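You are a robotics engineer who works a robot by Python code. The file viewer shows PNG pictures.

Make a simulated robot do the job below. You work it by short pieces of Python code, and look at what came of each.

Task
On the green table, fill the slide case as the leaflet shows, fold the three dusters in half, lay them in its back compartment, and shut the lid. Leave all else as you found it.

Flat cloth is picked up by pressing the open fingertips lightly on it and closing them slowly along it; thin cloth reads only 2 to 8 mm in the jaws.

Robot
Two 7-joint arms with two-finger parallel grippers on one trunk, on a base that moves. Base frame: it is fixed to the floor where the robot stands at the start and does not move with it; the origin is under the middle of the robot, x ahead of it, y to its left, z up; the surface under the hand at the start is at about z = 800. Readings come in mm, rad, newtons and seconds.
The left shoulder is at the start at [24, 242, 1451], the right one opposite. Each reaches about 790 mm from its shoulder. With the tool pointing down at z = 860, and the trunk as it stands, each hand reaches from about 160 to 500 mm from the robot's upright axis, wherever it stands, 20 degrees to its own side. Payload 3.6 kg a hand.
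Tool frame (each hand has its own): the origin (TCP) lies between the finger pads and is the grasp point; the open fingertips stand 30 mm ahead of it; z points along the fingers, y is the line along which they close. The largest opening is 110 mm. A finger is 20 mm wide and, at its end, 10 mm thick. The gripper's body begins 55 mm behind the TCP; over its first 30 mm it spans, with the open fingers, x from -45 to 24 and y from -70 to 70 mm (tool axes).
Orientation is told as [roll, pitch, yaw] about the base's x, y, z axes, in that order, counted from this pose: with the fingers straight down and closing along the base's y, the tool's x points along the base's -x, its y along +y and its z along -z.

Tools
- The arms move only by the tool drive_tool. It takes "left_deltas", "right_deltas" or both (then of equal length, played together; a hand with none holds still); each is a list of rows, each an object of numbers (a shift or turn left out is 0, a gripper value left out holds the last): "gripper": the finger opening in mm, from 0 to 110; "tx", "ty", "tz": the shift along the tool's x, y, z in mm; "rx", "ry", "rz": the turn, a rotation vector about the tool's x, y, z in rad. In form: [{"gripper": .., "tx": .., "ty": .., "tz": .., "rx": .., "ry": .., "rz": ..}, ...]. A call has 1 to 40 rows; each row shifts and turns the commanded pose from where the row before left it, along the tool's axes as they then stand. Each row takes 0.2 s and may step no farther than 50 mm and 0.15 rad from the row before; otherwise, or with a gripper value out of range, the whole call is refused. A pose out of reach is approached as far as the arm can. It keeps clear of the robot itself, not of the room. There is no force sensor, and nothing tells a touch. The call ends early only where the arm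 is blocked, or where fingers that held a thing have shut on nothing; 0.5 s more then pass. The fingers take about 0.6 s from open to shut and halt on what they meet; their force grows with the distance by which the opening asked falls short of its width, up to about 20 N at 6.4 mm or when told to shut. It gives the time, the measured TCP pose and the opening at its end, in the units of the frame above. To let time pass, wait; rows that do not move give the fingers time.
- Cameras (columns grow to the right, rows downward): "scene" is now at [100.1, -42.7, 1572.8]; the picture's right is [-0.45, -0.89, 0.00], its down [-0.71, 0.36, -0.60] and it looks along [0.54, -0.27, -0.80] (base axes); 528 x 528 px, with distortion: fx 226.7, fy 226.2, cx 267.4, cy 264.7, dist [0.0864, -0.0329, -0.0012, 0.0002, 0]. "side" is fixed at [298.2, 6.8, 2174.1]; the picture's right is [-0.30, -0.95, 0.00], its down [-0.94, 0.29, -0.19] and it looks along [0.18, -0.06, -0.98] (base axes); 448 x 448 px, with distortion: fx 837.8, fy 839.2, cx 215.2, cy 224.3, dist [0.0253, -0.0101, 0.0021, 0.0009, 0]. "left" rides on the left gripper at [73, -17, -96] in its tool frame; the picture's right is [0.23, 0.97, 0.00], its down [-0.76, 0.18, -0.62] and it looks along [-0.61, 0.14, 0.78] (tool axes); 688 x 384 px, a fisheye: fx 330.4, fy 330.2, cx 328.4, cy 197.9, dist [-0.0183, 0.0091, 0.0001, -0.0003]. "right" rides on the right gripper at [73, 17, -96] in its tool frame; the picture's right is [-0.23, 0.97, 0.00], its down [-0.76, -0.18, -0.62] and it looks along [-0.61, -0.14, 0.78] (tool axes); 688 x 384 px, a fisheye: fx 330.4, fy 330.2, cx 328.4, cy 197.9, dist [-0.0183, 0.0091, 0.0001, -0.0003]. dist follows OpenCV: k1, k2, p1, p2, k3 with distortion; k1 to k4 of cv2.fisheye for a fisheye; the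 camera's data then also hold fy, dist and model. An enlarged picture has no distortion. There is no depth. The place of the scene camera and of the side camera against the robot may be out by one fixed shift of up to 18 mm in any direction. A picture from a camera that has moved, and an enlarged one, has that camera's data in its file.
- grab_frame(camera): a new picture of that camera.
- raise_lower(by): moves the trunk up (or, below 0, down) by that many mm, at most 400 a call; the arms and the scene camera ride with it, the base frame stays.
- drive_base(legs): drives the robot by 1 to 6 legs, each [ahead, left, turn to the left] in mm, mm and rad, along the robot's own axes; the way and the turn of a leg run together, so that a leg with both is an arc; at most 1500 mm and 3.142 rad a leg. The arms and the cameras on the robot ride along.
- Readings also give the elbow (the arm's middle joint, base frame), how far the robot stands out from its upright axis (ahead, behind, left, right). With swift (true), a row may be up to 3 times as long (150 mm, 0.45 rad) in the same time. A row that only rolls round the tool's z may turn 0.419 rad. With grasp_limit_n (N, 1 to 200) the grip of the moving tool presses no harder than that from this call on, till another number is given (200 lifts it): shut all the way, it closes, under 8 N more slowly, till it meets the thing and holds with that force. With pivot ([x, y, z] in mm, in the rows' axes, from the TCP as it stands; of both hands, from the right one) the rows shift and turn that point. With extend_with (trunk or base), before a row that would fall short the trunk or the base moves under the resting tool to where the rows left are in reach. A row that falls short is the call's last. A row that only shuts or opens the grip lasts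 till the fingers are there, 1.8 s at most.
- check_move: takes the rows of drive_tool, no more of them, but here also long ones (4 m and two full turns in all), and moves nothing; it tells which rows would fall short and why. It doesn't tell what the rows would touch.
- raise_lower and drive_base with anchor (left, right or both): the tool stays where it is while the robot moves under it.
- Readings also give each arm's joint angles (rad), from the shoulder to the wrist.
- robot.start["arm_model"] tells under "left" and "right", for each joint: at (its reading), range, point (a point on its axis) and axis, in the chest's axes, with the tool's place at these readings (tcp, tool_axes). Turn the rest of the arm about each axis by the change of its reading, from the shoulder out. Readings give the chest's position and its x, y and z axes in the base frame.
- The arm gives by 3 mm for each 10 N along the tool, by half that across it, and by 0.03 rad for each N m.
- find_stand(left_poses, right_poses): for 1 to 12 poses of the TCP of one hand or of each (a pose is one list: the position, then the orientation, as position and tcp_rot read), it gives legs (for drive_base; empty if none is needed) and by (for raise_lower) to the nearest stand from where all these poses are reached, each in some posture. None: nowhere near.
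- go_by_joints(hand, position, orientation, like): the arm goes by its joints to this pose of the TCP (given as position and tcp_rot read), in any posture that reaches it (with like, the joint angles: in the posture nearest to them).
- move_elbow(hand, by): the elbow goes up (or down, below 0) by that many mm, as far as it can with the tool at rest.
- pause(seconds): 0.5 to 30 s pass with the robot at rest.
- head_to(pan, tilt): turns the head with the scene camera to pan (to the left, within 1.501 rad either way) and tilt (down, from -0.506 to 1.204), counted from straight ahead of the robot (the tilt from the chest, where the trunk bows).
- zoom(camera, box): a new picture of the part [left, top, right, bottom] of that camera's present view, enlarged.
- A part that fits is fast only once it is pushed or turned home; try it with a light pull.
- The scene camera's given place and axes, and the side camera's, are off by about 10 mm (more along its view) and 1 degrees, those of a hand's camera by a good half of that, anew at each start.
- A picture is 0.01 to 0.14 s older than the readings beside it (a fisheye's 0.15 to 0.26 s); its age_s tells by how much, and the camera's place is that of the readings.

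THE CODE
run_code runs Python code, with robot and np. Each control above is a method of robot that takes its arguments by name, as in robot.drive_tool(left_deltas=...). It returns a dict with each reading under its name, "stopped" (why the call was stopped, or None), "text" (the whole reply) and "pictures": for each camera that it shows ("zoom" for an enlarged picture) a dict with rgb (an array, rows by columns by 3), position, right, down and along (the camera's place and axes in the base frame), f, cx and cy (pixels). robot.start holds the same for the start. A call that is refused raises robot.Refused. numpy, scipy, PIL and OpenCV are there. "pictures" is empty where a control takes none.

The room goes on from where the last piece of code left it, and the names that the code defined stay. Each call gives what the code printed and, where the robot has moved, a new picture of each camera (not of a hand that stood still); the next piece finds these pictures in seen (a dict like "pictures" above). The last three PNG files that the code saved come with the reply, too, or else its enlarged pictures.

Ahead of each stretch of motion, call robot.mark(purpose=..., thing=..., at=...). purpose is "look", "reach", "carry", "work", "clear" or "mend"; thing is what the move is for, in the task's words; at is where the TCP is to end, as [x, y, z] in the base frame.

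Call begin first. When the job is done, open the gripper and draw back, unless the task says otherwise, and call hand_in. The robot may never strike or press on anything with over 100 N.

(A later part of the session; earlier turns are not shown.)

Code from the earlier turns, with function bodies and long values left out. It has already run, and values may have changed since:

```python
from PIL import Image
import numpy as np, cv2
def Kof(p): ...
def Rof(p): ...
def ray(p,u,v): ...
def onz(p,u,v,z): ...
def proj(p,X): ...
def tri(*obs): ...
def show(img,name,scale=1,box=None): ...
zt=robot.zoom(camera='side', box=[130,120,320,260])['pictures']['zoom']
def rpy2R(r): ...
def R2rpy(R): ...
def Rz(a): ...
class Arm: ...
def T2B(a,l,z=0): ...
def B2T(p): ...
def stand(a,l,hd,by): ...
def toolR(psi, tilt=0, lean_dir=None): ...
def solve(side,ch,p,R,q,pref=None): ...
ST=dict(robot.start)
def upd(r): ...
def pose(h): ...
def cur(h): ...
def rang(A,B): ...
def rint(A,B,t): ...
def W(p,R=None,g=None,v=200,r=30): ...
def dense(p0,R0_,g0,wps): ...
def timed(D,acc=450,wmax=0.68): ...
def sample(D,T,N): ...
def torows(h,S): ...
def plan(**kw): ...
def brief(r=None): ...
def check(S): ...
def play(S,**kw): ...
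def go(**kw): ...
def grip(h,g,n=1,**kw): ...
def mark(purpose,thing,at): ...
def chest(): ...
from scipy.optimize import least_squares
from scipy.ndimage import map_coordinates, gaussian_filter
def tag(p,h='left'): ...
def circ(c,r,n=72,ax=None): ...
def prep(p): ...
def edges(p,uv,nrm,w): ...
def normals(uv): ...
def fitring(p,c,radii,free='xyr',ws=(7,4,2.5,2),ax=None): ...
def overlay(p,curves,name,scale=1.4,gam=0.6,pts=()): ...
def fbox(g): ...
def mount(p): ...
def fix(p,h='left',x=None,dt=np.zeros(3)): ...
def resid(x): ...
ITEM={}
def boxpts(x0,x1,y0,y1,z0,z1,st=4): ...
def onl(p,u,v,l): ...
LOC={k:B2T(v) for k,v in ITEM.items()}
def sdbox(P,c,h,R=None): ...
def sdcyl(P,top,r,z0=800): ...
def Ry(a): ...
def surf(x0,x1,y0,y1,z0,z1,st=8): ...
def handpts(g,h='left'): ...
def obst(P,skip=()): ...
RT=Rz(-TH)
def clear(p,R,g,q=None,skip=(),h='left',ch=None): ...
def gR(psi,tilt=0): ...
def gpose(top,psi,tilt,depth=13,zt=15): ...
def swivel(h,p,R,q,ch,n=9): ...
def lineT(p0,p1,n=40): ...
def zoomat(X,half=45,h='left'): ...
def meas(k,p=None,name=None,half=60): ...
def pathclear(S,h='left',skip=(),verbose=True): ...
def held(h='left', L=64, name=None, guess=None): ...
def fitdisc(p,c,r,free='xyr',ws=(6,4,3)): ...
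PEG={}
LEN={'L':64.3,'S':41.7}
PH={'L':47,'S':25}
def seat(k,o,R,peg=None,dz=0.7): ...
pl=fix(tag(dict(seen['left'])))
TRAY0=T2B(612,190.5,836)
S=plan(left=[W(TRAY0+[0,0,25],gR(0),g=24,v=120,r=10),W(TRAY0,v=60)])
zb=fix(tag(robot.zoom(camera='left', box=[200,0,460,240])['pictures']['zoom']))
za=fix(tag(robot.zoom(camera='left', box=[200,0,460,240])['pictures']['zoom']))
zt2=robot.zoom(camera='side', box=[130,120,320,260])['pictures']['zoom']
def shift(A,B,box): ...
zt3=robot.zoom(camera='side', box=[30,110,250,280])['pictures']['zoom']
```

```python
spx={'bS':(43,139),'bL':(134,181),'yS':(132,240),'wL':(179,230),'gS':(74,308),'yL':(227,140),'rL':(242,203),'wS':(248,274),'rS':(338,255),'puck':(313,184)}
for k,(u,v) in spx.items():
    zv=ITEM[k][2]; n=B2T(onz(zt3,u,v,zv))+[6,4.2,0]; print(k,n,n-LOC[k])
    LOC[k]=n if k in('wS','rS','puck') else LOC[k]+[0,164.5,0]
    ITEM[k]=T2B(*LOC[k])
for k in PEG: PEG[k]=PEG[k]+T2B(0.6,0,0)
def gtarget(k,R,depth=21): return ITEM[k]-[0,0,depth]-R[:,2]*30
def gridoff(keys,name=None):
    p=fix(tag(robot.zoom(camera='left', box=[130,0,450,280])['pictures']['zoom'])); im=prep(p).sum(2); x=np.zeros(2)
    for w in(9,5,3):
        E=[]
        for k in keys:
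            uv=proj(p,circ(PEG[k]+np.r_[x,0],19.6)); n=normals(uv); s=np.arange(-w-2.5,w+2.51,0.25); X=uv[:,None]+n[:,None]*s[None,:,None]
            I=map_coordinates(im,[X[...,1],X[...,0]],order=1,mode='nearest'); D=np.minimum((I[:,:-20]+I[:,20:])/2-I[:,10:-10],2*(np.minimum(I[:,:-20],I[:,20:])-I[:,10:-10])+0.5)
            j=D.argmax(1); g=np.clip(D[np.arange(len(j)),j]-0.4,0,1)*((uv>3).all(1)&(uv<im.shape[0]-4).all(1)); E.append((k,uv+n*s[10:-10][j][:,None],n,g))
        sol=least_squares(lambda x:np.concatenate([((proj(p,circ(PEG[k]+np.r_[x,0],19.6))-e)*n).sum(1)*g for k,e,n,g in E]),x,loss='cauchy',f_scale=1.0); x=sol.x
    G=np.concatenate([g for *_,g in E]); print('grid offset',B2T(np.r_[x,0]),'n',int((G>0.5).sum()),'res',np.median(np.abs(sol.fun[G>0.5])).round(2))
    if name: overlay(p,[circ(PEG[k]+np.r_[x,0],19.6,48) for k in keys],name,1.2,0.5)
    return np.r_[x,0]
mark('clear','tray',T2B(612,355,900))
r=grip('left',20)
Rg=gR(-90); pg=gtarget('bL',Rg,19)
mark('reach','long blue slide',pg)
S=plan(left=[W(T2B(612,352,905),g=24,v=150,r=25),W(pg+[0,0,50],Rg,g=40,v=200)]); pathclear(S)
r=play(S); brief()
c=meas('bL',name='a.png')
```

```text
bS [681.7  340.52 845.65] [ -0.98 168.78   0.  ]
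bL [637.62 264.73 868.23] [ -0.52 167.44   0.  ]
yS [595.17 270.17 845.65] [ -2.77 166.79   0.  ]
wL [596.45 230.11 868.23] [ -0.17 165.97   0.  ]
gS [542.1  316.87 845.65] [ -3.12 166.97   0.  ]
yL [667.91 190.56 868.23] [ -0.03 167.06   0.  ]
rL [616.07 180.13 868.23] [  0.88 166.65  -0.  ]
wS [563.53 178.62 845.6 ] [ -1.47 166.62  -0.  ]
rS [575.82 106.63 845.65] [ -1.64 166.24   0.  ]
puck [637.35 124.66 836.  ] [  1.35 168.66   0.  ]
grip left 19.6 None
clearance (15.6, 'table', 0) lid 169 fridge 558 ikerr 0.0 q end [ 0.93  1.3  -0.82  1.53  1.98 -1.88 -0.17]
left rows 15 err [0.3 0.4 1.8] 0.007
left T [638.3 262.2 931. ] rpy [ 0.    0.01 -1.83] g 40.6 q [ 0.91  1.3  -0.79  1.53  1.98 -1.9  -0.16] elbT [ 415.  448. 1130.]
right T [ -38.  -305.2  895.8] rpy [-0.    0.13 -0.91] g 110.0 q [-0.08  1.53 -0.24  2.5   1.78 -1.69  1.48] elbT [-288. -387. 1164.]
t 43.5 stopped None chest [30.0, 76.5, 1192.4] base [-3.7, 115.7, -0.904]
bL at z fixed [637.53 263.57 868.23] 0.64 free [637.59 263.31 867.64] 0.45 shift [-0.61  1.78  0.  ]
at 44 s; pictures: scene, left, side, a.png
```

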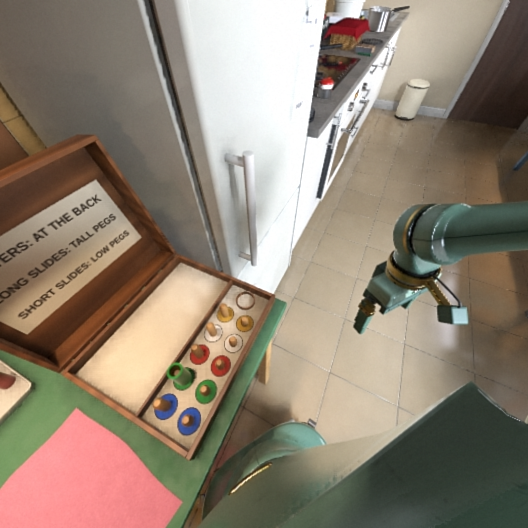

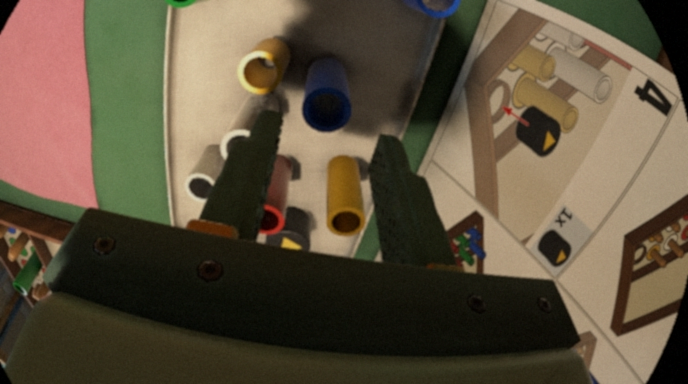

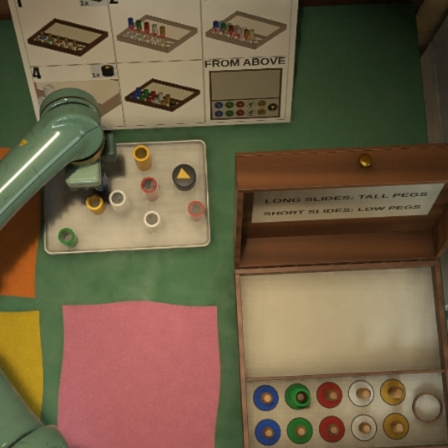

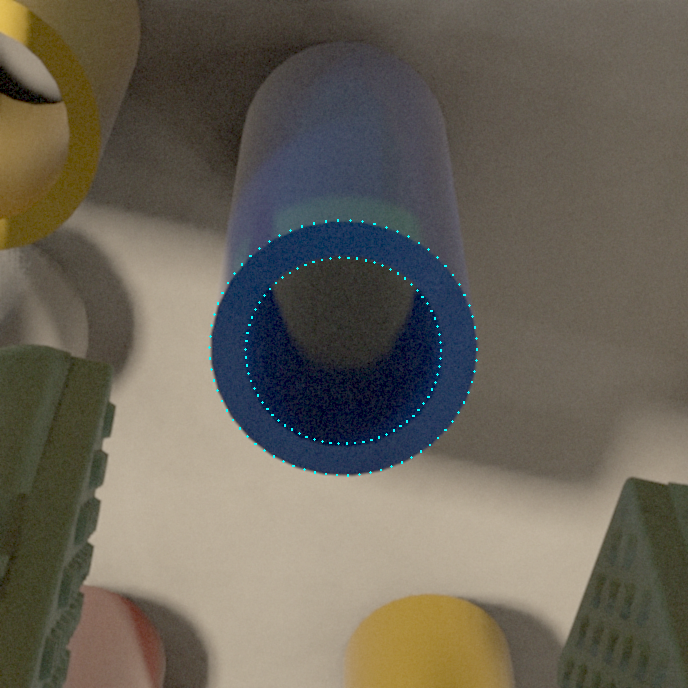

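```python
for k in('yS','wL','yL','rL','gS','bS'):
    ITEM[k]=ITEM[k]+T2B(-0.7,1.8,0); LOC[k]=B2T(ITEM[k])
NAME={'b':'blue','g':'green','r':'red','w':'white','y':'yellow'}
def nm(k): return ('long ' if k[1]=='L' else 'short ')+NAME[k[0]]+' slide'
HO={}
def pick(k,c,R,depth=19,g=None):
    ITEM[k]=c; LOC[k]=B2T(c); pg=gtarget(k,R,depth); mark('reach',nm(k),pg)
    S=plan(left=[W(pg+[0,0,26],R,g=g,v=110,r=8),W(pg,v=80)]); m=pathclear(S,skip=[k]); assert m>2.5
    play(S); grip('left',0); assert 22<ST['left_gripper_width']<27
    HO[k]=held(L=LEN[k[1]],guess=np.array([0,0,30.-depth]),name='a.png'); del LOC[k]
def carry(k,R,via=(400,165),lift=68):
    ps=seat(k,HO[k],R); mark('carry',nm(k),ps); p0,R_=cur('left'); top=ps+[0,0,PH[k[1]]+12]
    zc=max(p0[2]+lift,top[2]+12)
    S=plan(left=[W(p0+[0,0,lift],v=160,r=35),W(T2B(*via,zc+5),rint(R_,R,0.5),v=240,r=90),W(np.r_[top[:2]+T2B(10,8,0)[:2],zc],R,v=230,r=12),W(top,v=100)])
    m=pathclear(S); assert m>5
    r=play(S); brief(); return r
def lower(k,R,off):
    ps=seat(k,HO[k],R)+off; h=PH[k[1]]
    S=plan(left=[W(ps+[0,0,h+5],R,v=45,r=3),W(ps+[0,0,h-10],v=45,r=0),W(ps,v=75)]); pathclear(S)
    r=play(S); o=held(L=LEN[k[1]],guess=HO[k],name='b.png'); return r
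pick('bL',c,Rg)
r=carry('bL',Rg)
off=gridoff(['bS','gS','rS','wS','bL'],'b.png')
```

```text
clearance (3.6, 'yS', 3) lid 170 fridge 559 ikerr 0.0 q end [ 0.82  1.26 -0.8   1.48  1.87 -1.74 -0.26]
left rows 4 err [-0.8  1.   1.2] 0.006
grip left 24.4 None
held top in tool [-0.23 -0.06 11.11] 0.71
clearance (23.8, 'yS', 0) lid 98 fridge 313 ikerr 3.1 q end [ 1.23  0.57 -1.33  2.37  2.12 -2.32  1.64]
left rows 14 err [-0.7 -0.6  0.9] 0.004
left T [277.5  10.8 945. ] rpy [-0.    0.   -1.83] g 24.4 q [ 1.27  0.57 -1.35  2.37  2.11 -2.28  1.63] elbT [ 459.  229. 1075.]
right T [ -38.1 -305.5  895.7] rpy [-0.    0.13 -0.91] g 110.0 q [-0.08  1.54 -0.24  2.51  1.78 -1.68  1.48] elbT [-288. -388. 1165.]
t 48.5 stopped None chest [30.0, 76.0, 1191.9] base [-3.7, 115.8, -0.904]
grid offset [-1.07 -1.83  0.  ] n 232 res 0.43
at 49 s; pictures: scene, left, side, a.png, b.png
```

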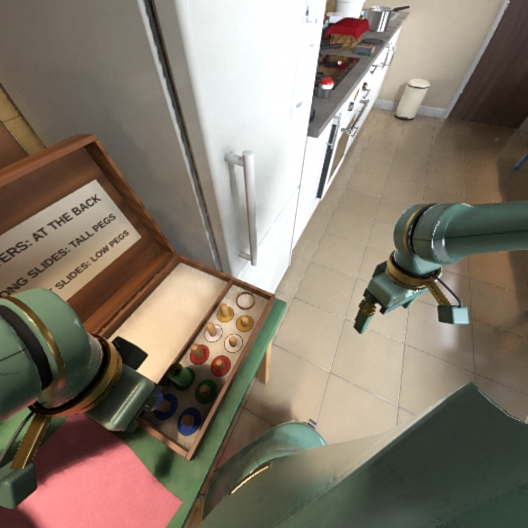

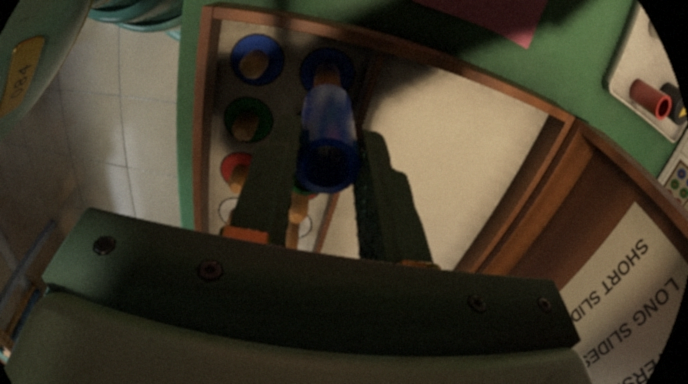

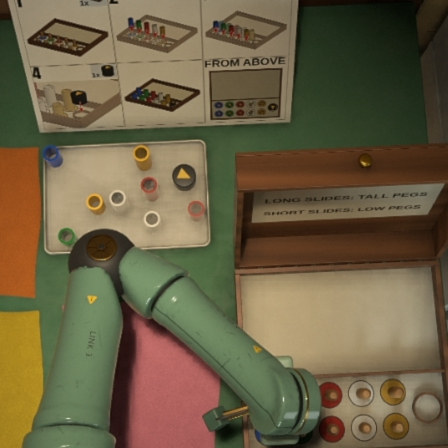

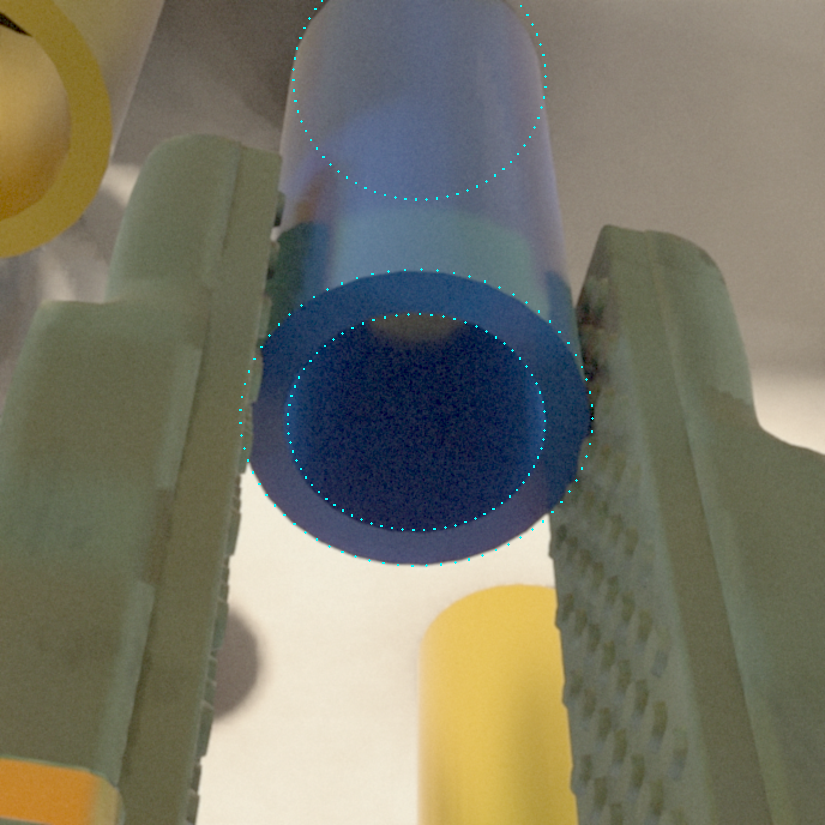

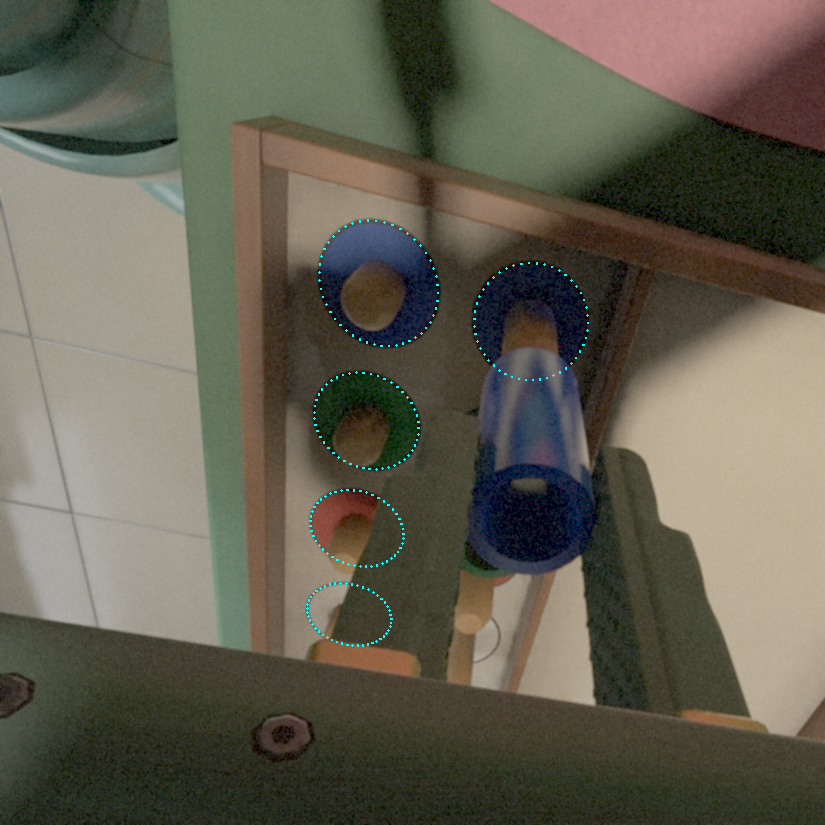

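```python
def release_and_next(k,nxt,Rn,depth=19,g=40,via=(400,165),up=55):
    p0,R=cur('left'); LOC[k]=B2T(PEG[k]+[0,0,LEN[k[1]]])
    mark('clear',nm(k),p0+[0,0,up]); grip('left',35)
    pg=gtarget(nxt,Rn,depth); mark('reach',nm(nxt) if nxt!='puck' else 'black piece',pg)
    S=plan(left=[W(p0+[0,0,up],v=150,r=22),W(T2B(*via,955),rint(R,Rn,0.5),g=g,v=240,r=90),W(np.r_[pg[:2],max(pg[2]+50,925)],Rn,g=g,v=240)])
    m=pathclear(S,skip=[k]); assert m>4
    r=play(S); brief(); return r
def lower(k,R,off):
    ps=seat(k,HO[k],R)+off; h=PH[k[1]]
    S=plan(left=[W(ps+[0,0,h+5],R,v=45,r=3),W(ps+[0,0,h-10],v=45,r=0),W(ps,v=75)]); assert pathclear(S)>2
    r=play(S); o=held(L=LEN[k[1]],guess=HO[k],name='b.png'); print('slip',o-HO[k])
    assert np.linalg.norm(o-HO[k])<2.2 and abs(pose('left')[0][2]-ps[2])<2.5
    return r
lower('bL',Rg,off*0.7)
release_and_next('bL','wL',Rg)
c=meas('wL',name='a.png')
```

```text
clearance (24.4, 'gL', 5) lid 130 fridge 312 ikerr 0.0 q end [ 1.05  0.58 -1.35  2.31  1.86 -2.27  1.49]
left rows 6 err [0.2 0.9 1. ] 0.008
held top in tool [ 0.1  -0.24 10.32] 0.55
slip [ 0.33 -0.18 -0.79]
grip left 34.4 None
clearance (29.7, 'gL', 0) lid 95 fridge 312 ikerr 2.8 q end [ 0.85  1.32 -0.76  1.73  1.98 -1.9   0.01]
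left rows 12 err [-0.3  0.5  1.6] 0.005
left T [595.5 230.9 930.8] rpy [-0.   -0.   -1.83] g 39.6 q [ 0.89  1.33 -0.82  1.74  1.99 -1.87  0.01] elbT [ 411.  455. 1133.]
right T [ -38.1 -305.3  895.8] rpy [-0.    0.13 -0.91] g 110.0 q [-0.09  1.53 -0.24  2.5   1.78 -1.68  1.48] elbT [-288. -388. 1165.]
t 53.4 stopped None chest [30.0, 76.3, 1192.2] base [-3.7, 115.7, -0.904]
wL at z fixed [595.82 229.71 868.23] 0.29 free [595.8  229.97 868.76] 0.36 shift [-0.11 -0.73  0.  ]
at 53 s; pictures: scene, left, side, b.png, a.png
```

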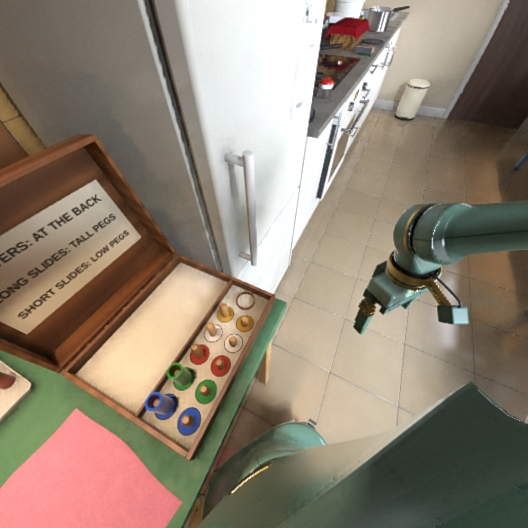

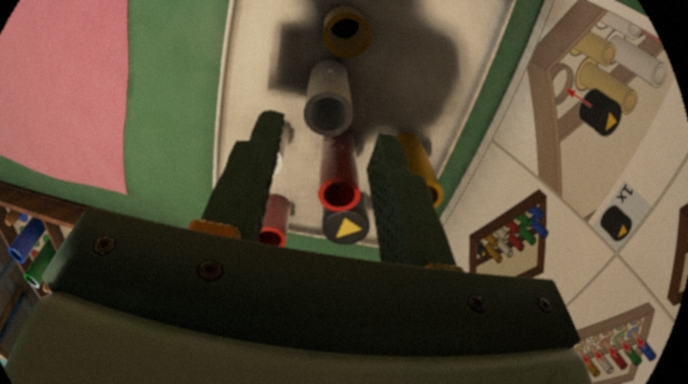

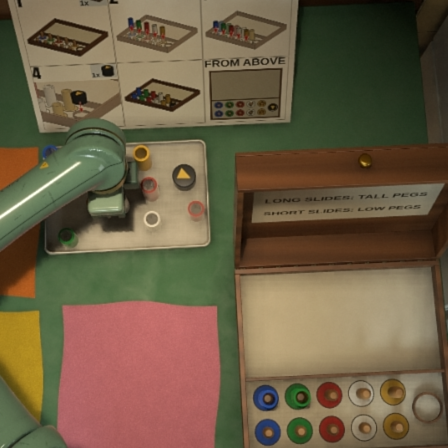

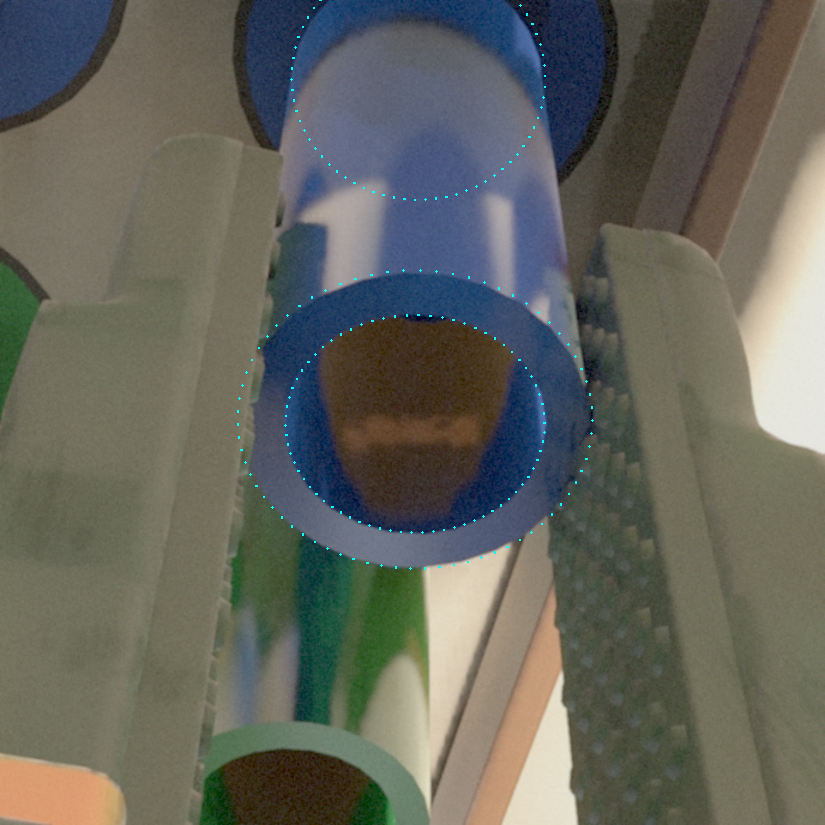

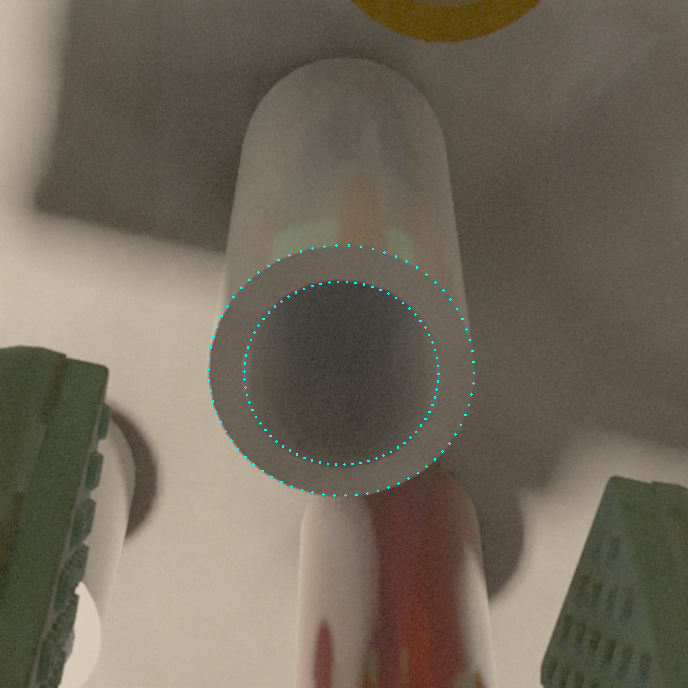

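```python
def loadclear(S,k,h='left'):
    L=LEN.get(k[1],32) if k!='puck' else 32; r_=19 if k=='puck' else 13
    C=np.vstack([circ(HO[k]+[0,0,L],r_,16),circ(HO[k]+[0,0,L/2],r_,16)]); worst=(1e9,); prev=cur(h)
    for i,(p,R,g) in enumerate(S[h]):
        for t in(0.33,0.66,1):
            pp=prev[0]*(1-t)+p*t; o=obst((C@R.T+pp)@RT.T); o.pop('table')
            for j,v in PEG.items():
                if j!=k: o['peg'+j]=sdcyl((C@R.T+pp)@RT.T,B2T(v)+[0,0,PH[j[1]]],8)
            m={a_:v.min() for a_,v in o.items()}; kk=min(m,key=m.get)
            if m[kk]<worst[0]: worst=(round(m[kk],1),kk,i)
        prev=(p,R)
    print('load clearance',worst); return worst[0]
def carry(k,R,via=(400,165),lift=70,side=(22,10)):
    ps=seat(k,HO[k],R); mark('carry',nm(k),ps); p0,R_=cur('left'); top=ps+[0,0,PH[k[1]]+12]
    zc=max(p0[2]+lift,top[2]+15)
    S=plan(left=[W(p0+[0,0,lift],v=160,r=28),W(T2B(*via,zc+5),rint(R_,R,0.5),v=240,r=90),W(np.r_[top[:2]+T2B(*side,0)[:2],zc],R,v=230,r=20),W(top,v=100)])
    m=pathclear(S); m2=loadclear(S,k); assert m>5 and m2>5
    r=play(S); brief(); return r
pick('wL',c,Rg)
r=carry('wL',Rg)
off=gridoff(['gS','rS','wS','yS','rL','wL'],'b.png')
```

```text
clearance (22.5, 'yS', 3) lid 133 fridge 526 ikerr 0.0 q end [ 0.8   1.28 -0.84  1.68  1.85 -1.73 -0.07]
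left rows 4 err [0.  0.1 1.3] 0.004
grip left 25.0 None
held top in tool [ 0.61  0.03 11.1 ] 0.68
clearance (23.6, 'yS', 0) lid 76 fridge 166 ikerr 0.0 q end [ 1.29  0.16 -1.31  1.79  2.05 -2.32  1.46]
load clearance (np.float64(13.4), 'yS', 1)
left rows 16 err [-0.5  0.2  0.3] 0.006
left T [ 276.1 -139.7  944.4] rpy [ 0.    0.   -1.83] g 25.0 q [ 1.32  0.16 -1.33  1.79  2.05 -2.29  1.45] elbT [ 416.  106. 1075.]
right T [ -38.1 -305.7  895.7] rpy [-0.    0.13 -0.91] g 110.0 q [-0.09  1.54 -0.24  2.51  1.78 -1.68  1.48] elbT [-288. -388. 1165.]
t 58.8 stopped None chest [29.9, 75.8, 1191.9] base [-3.7, 115.7, -0.904]
grid offset [-2.23 -0.14  0.  ] n 338 res 0.74
at 59 s; pictures: scene, left, side, a.png, b.png
```

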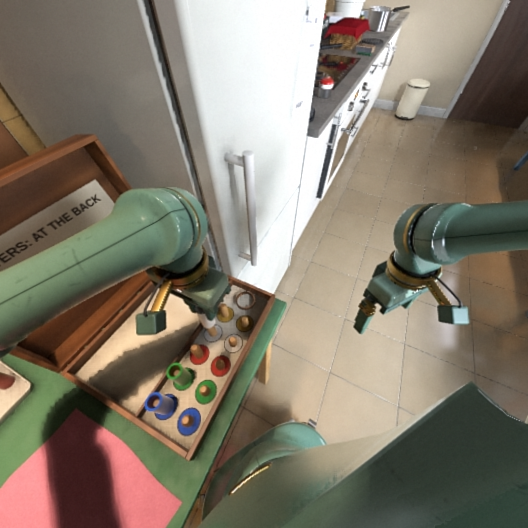

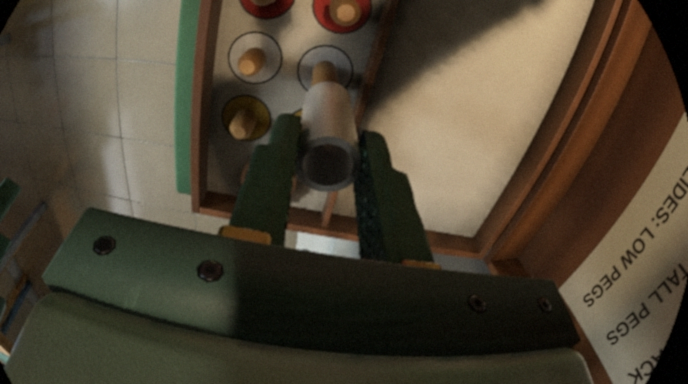

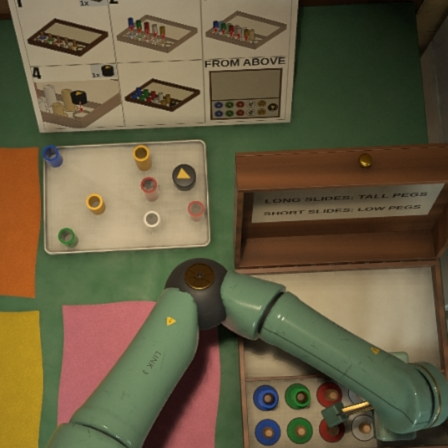

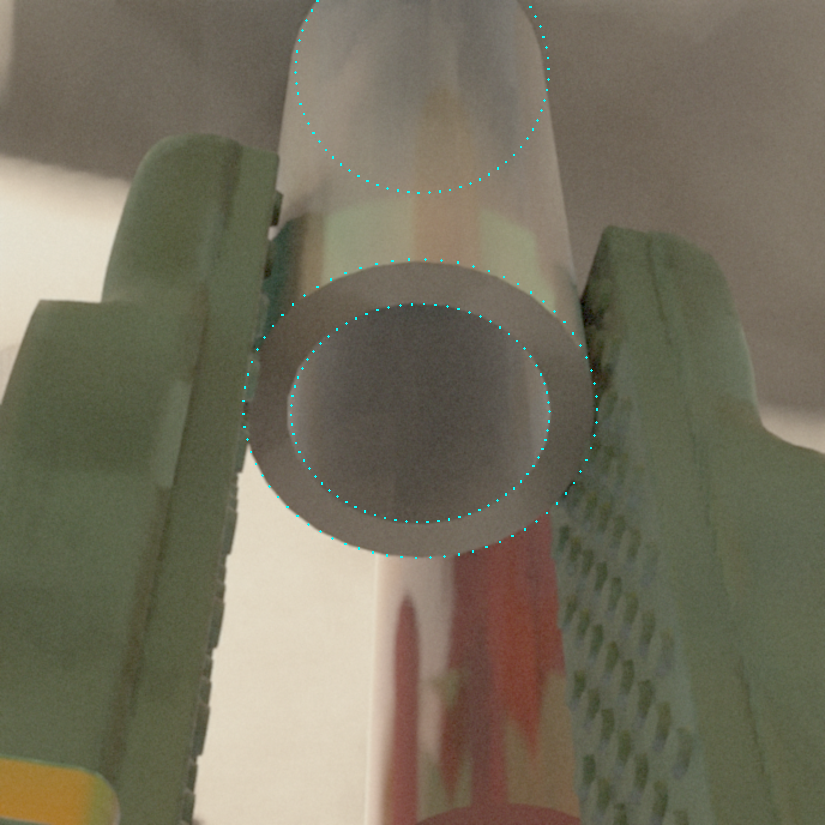

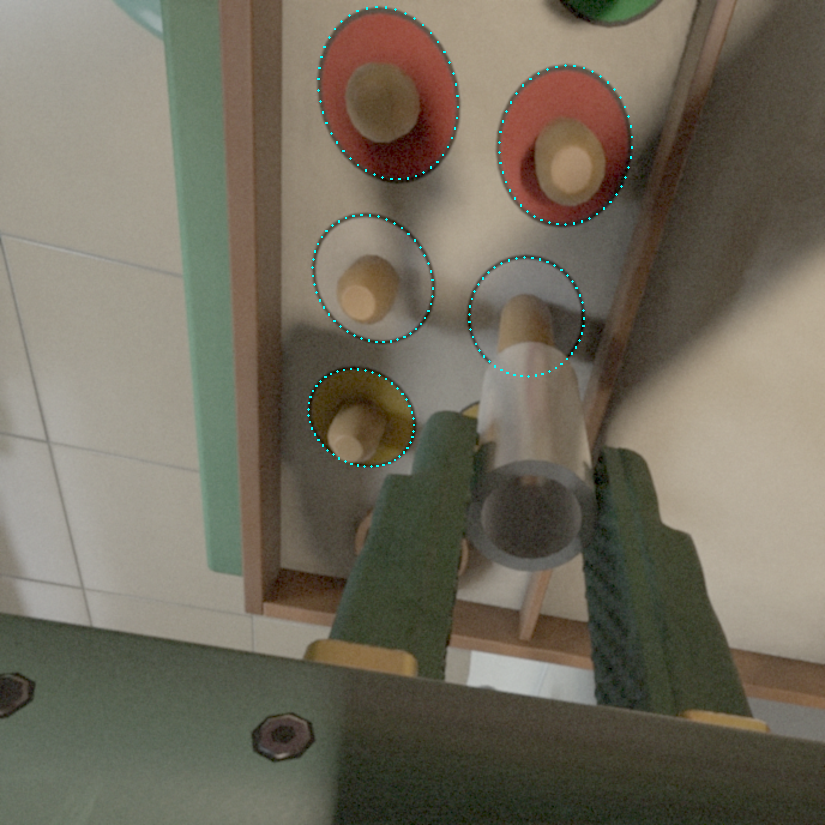

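```python
lower('wL',Rg,off*0.8)
release_and_next('wL','rL',Rg)
c=meas('rL',name='a.png')
```

```text
clearance (33.0, 'rim', 5) lid 77 fridge 166 ikerr 0.0 q end [ 1.14  0.15 -1.32  1.74  1.83 -2.25  1.33]
left rows 6 err [1.3 0.4 0.7] 0.008
held top in tool [ 0.41 -0.24 11.11] 0.6
slip [-0.2  -0.27  0.01]
grip left 35.0 None
clearance (31.8, 'rL', 14) lid 78 fridge 166 ikerr 0.0 q end [ 0.96  1.12 -0.77  1.61  1.96 -2.06  0.12]
left rows 15 err [-0.2  1.7  1.4] 0.005
left T [613.9 181.4 930.6] rpy [-0.01  0.   -1.83] g 39.0 q [ 0.97  1.13 -0.79  1.61  1.98 -2.05  0.12] elbT [ 434.  407. 1102.]
right T [ -38.  -305.3  895.8] rpy [-0.    0.13 -0.91] g 110.0 q [-0.09  1.53 -0.23  2.5   1.78 -1.68  1.48] elbT [-288. -388. 1165.]
t 64.5 stopped None chest [30.1, 76.2, 1192.0] base [-3.7, 115.8, -0.904]
rL at z fixed [615.34 180.2  868.23] 0.58 free [615.37 180.11 868.  ] 0.57 shift [0.85 0.42 0.  ]
at 64 s; pictures: scene, left, side, b.png, a.png
```

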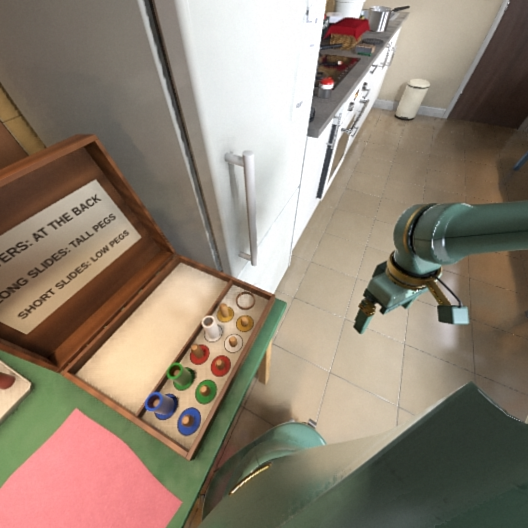

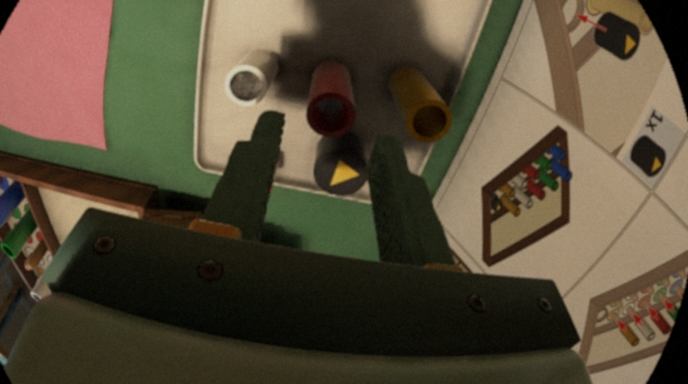

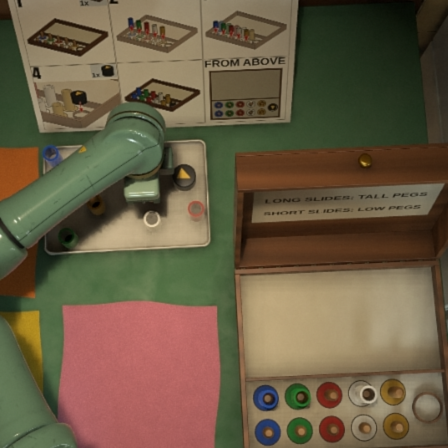

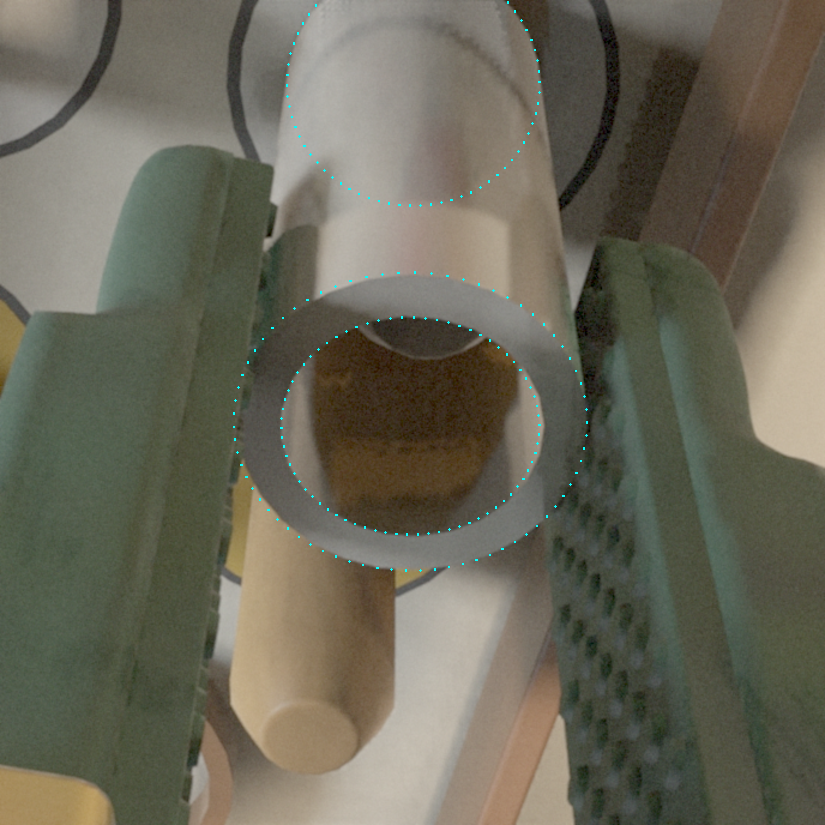

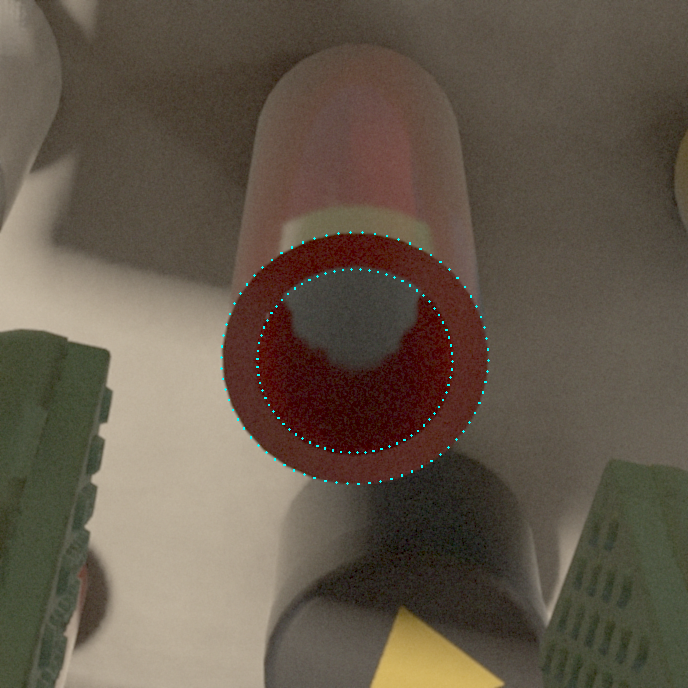

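```python
for k in('wS','yL'):
    ITEM[k]=meas(k); LOC[k]=B2T(ITEM[k])
pick('rL',c,Rg,g=38)
r=carry('rL',Rg,lift=74)
off=gridoff(['gS','rS','wS','rL'],'b.png')
```

```text
wS at z fixed [564.78 178.8  845.6 ] 0.53 free [565.06 179.26 846.87] 0.48 shift [1.25 0.18 0.  ]
yL at z fixed [667.81 190.37 868.23] 0.74 free [667.66 190.51 868.57] 0.72 shift [0.56 0.57 0.  ]
clearance (6.3, 'yL', 3) lid 84 fridge 476 ikerr 0.0 q end [ 0.87  1.08 -0.78  1.55  1.83 -1.91  0.01]
left rows 4 err [0.3 1.  0.7] 0.006
grip left 24.6 None
held top in tool [-0.1   0.02 11.21] 0.56
clearance (29.2, 'yL', 0) lid 80 fridge 215 ikerr 0.0 q end [ 1.29  0.29 -1.33  2.01  2.09 -2.32  1.54]
load clearance (np.float64(14.5), 'gL', 12)
left rows 15 err [-0.2 -0.1  0.8] 0.004
left T [276.9 -89.1 945. ] rpy [ 0.    0.   -1.83] g 24.6 q [ 1.3   0.3  -1.34  2.    2.09 -2.3   1.54] elbT [ 435.  146. 1073.]
right T [ -38.  -305.5  895.6] rpy [-0.    0.13 -0.91] g 110.0 q [-0.09  1.52 -0.23  2.5   1.78 -1.69  1.48] elbT [-289. -387. 1163.]
t 70.0 stopped None chest [29.7, 76.1, 1192.7] base [-3.7, 115.7, -0.904]
grid offset [-0.29 -0.4   0.  ] n 247 res 0.63
at 70 s; pictures: scene, left, side, a.png, b.png
```

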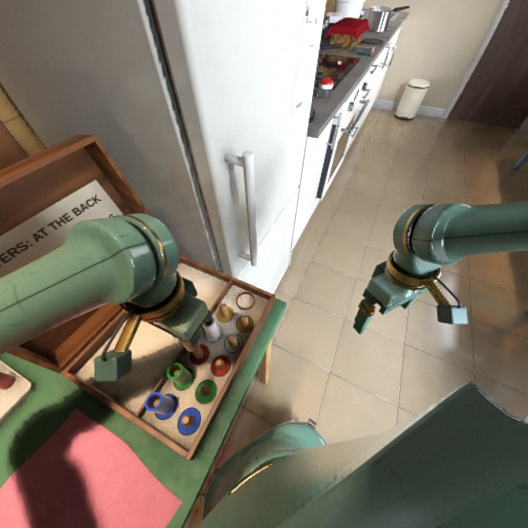

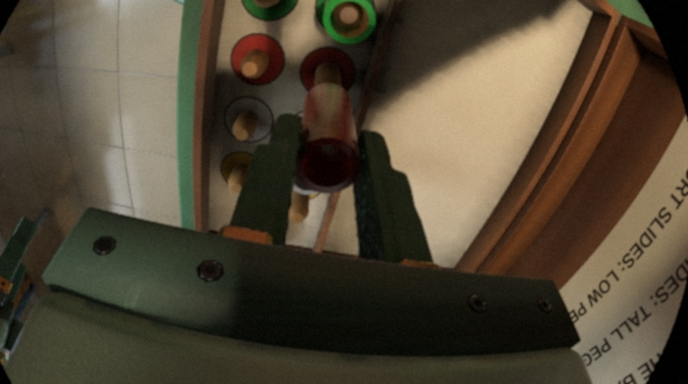

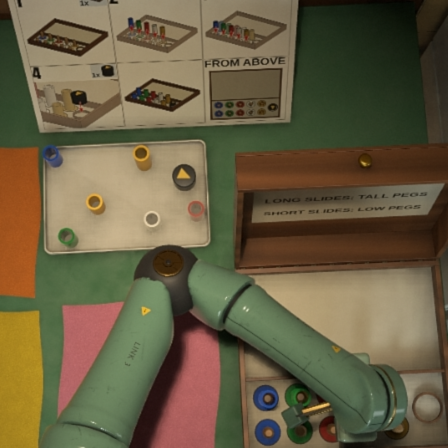

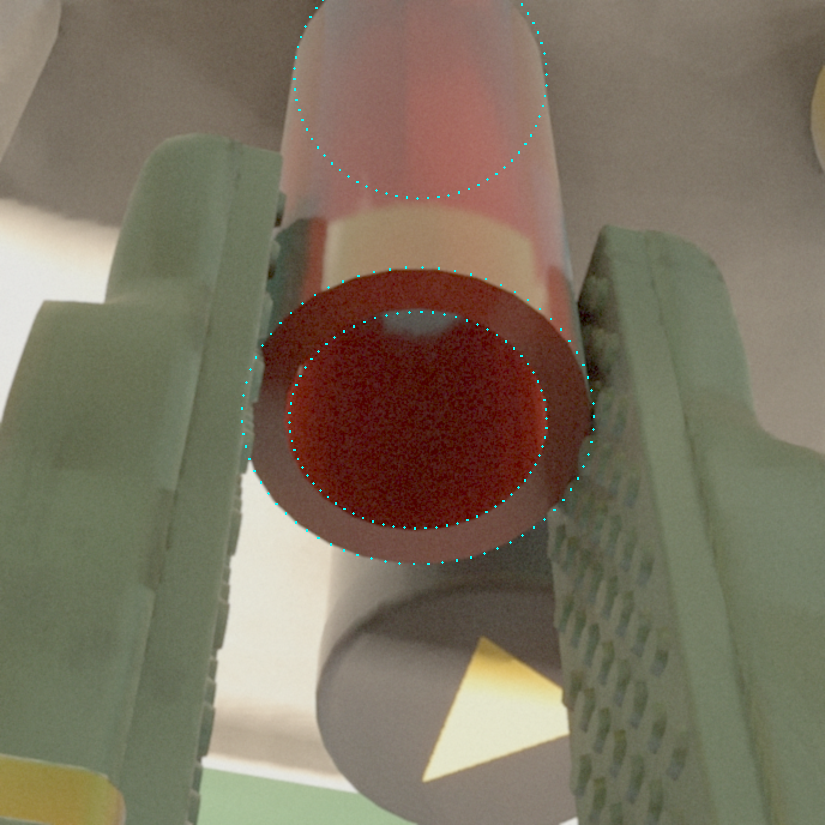

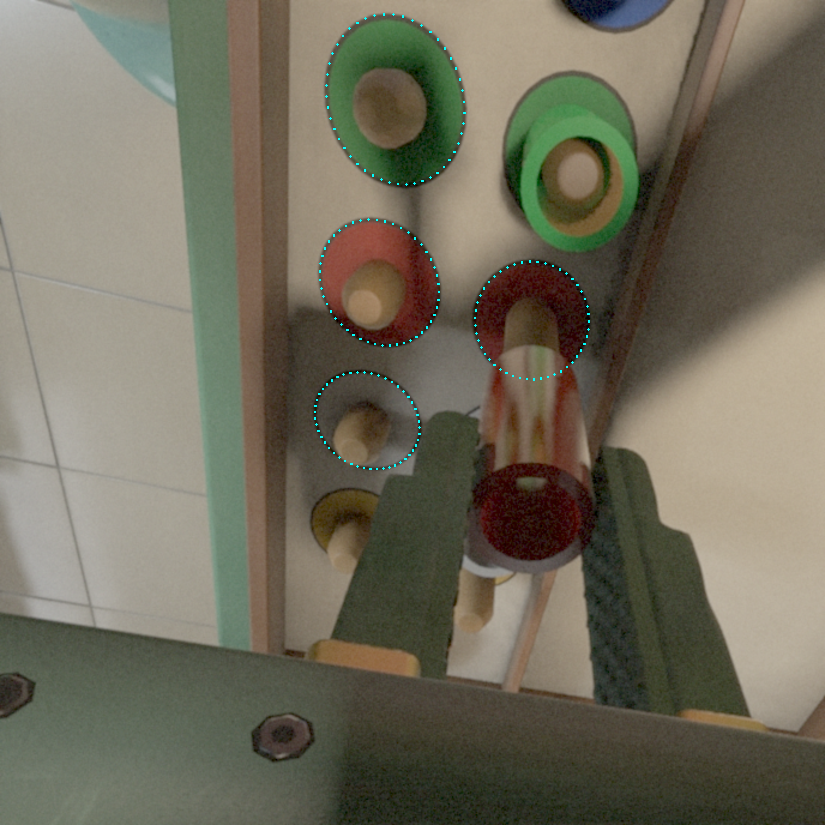

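```python
lower('rL',Rg,off*0.8)
release_and_next('rL','yL',Rg)
c=meas('yL'); assert np.linalg.norm(c-ITEM['yL'])<3
pick('yL',c,Rg)
r=carry('yL',Rg,lift=74,via=(400,150))
off=gridoff(['wS','yS','yL'],'b.png')
```

```text
clearance (25.2, 'wL', 5) lid 85 fridge 214 ikerr 0.0 q end [ 1.11  0.29 -1.33  1.95  1.87 -2.28  1.41]
left rows 6 err [-0.1  1.1  0.6] 0.005
held top in tool [-0.21 -0.11 11.07] 0.62
slip [-0.11 -0.13 -0.14]
grip left 34.6 None
clearance (30.5, 'wL', 0) lid 81 fridge 214 ikerr 0.0 q end [ 1.02  1.01 -0.72  1.33  1.9  -2.12 -0.06]
left rows 15 err [-0.8  0.5  1. ] 0.003
left T [666.9 190.6 930.2] rpy [ 0.    0.   -1.83] g 38.6 q [ 1.04  1.02 -0.75  1.34  1.91 -2.1  -0.06] elbT [ 445.  377. 1094.]
right T [ -38.  -305.3  895.8] rpy [-0.    0.13 -0.91] g 110.0 q [-0.1   1.53 -0.23  2.5   1.78 -1.68  1.48] elbT [-288. -388. 1165.]
t 76.2 stopped None chest [30.0, 76.0, 1191.9] base [-3.7, 115.7, -0.904]
yL at z fixed [666.75 190.23 868.23] 0.6 free [666.79 189.84 867.39] 0.44 shift [-1.05 -0.14  0.  ]
clearance (38.9, 'puck', 3) lid 110 fridge 486 ikerr 0.0 q end [ 0.95  0.98 -0.74  1.28  1.78 -1.95 -0.17]
left rows 4 err [0. 1. 1.] 0.003
grip left 25.2 None
held top in tool [ 0.48 -0.43 10.71] 0.62
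clearance (47.7, 'puck', 0) lid 71 fridge 117 ikerr 0.0 q end [ 1.3   0.01 -1.27  1.55  1.99 -2.32  1.35]
load clearance (np.float64(12.7), 'wL', 15)
left rows 18 err [0.7 0.4 1.1] 0.003
left T [ 277.2 -189.2  944.8] rpy [ 0.    0.   -1.83] g 25.2 q [ 1.31  0.02 -1.28  1.56  2.   -2.3   1.34] elbT [ 389.   71. 1075.]
right T [ -38.1 -305.6  895.7] rpy [-0.    0.13 -0.91] g 110.0 q [-0.1   1.53 -0.22  2.51  1.78 -1.68  1.48] elbT [-288. -388. 1165.]
t 82.7 stopped None chest [29.9, 75.7, 1191.8] base [-3.7, 115.7, -0.904]
grid offset [1.33 0.52 0.  ] n 199 res 0.25
at 83 s; pictures: scene, left, side, a.png, b.png
```

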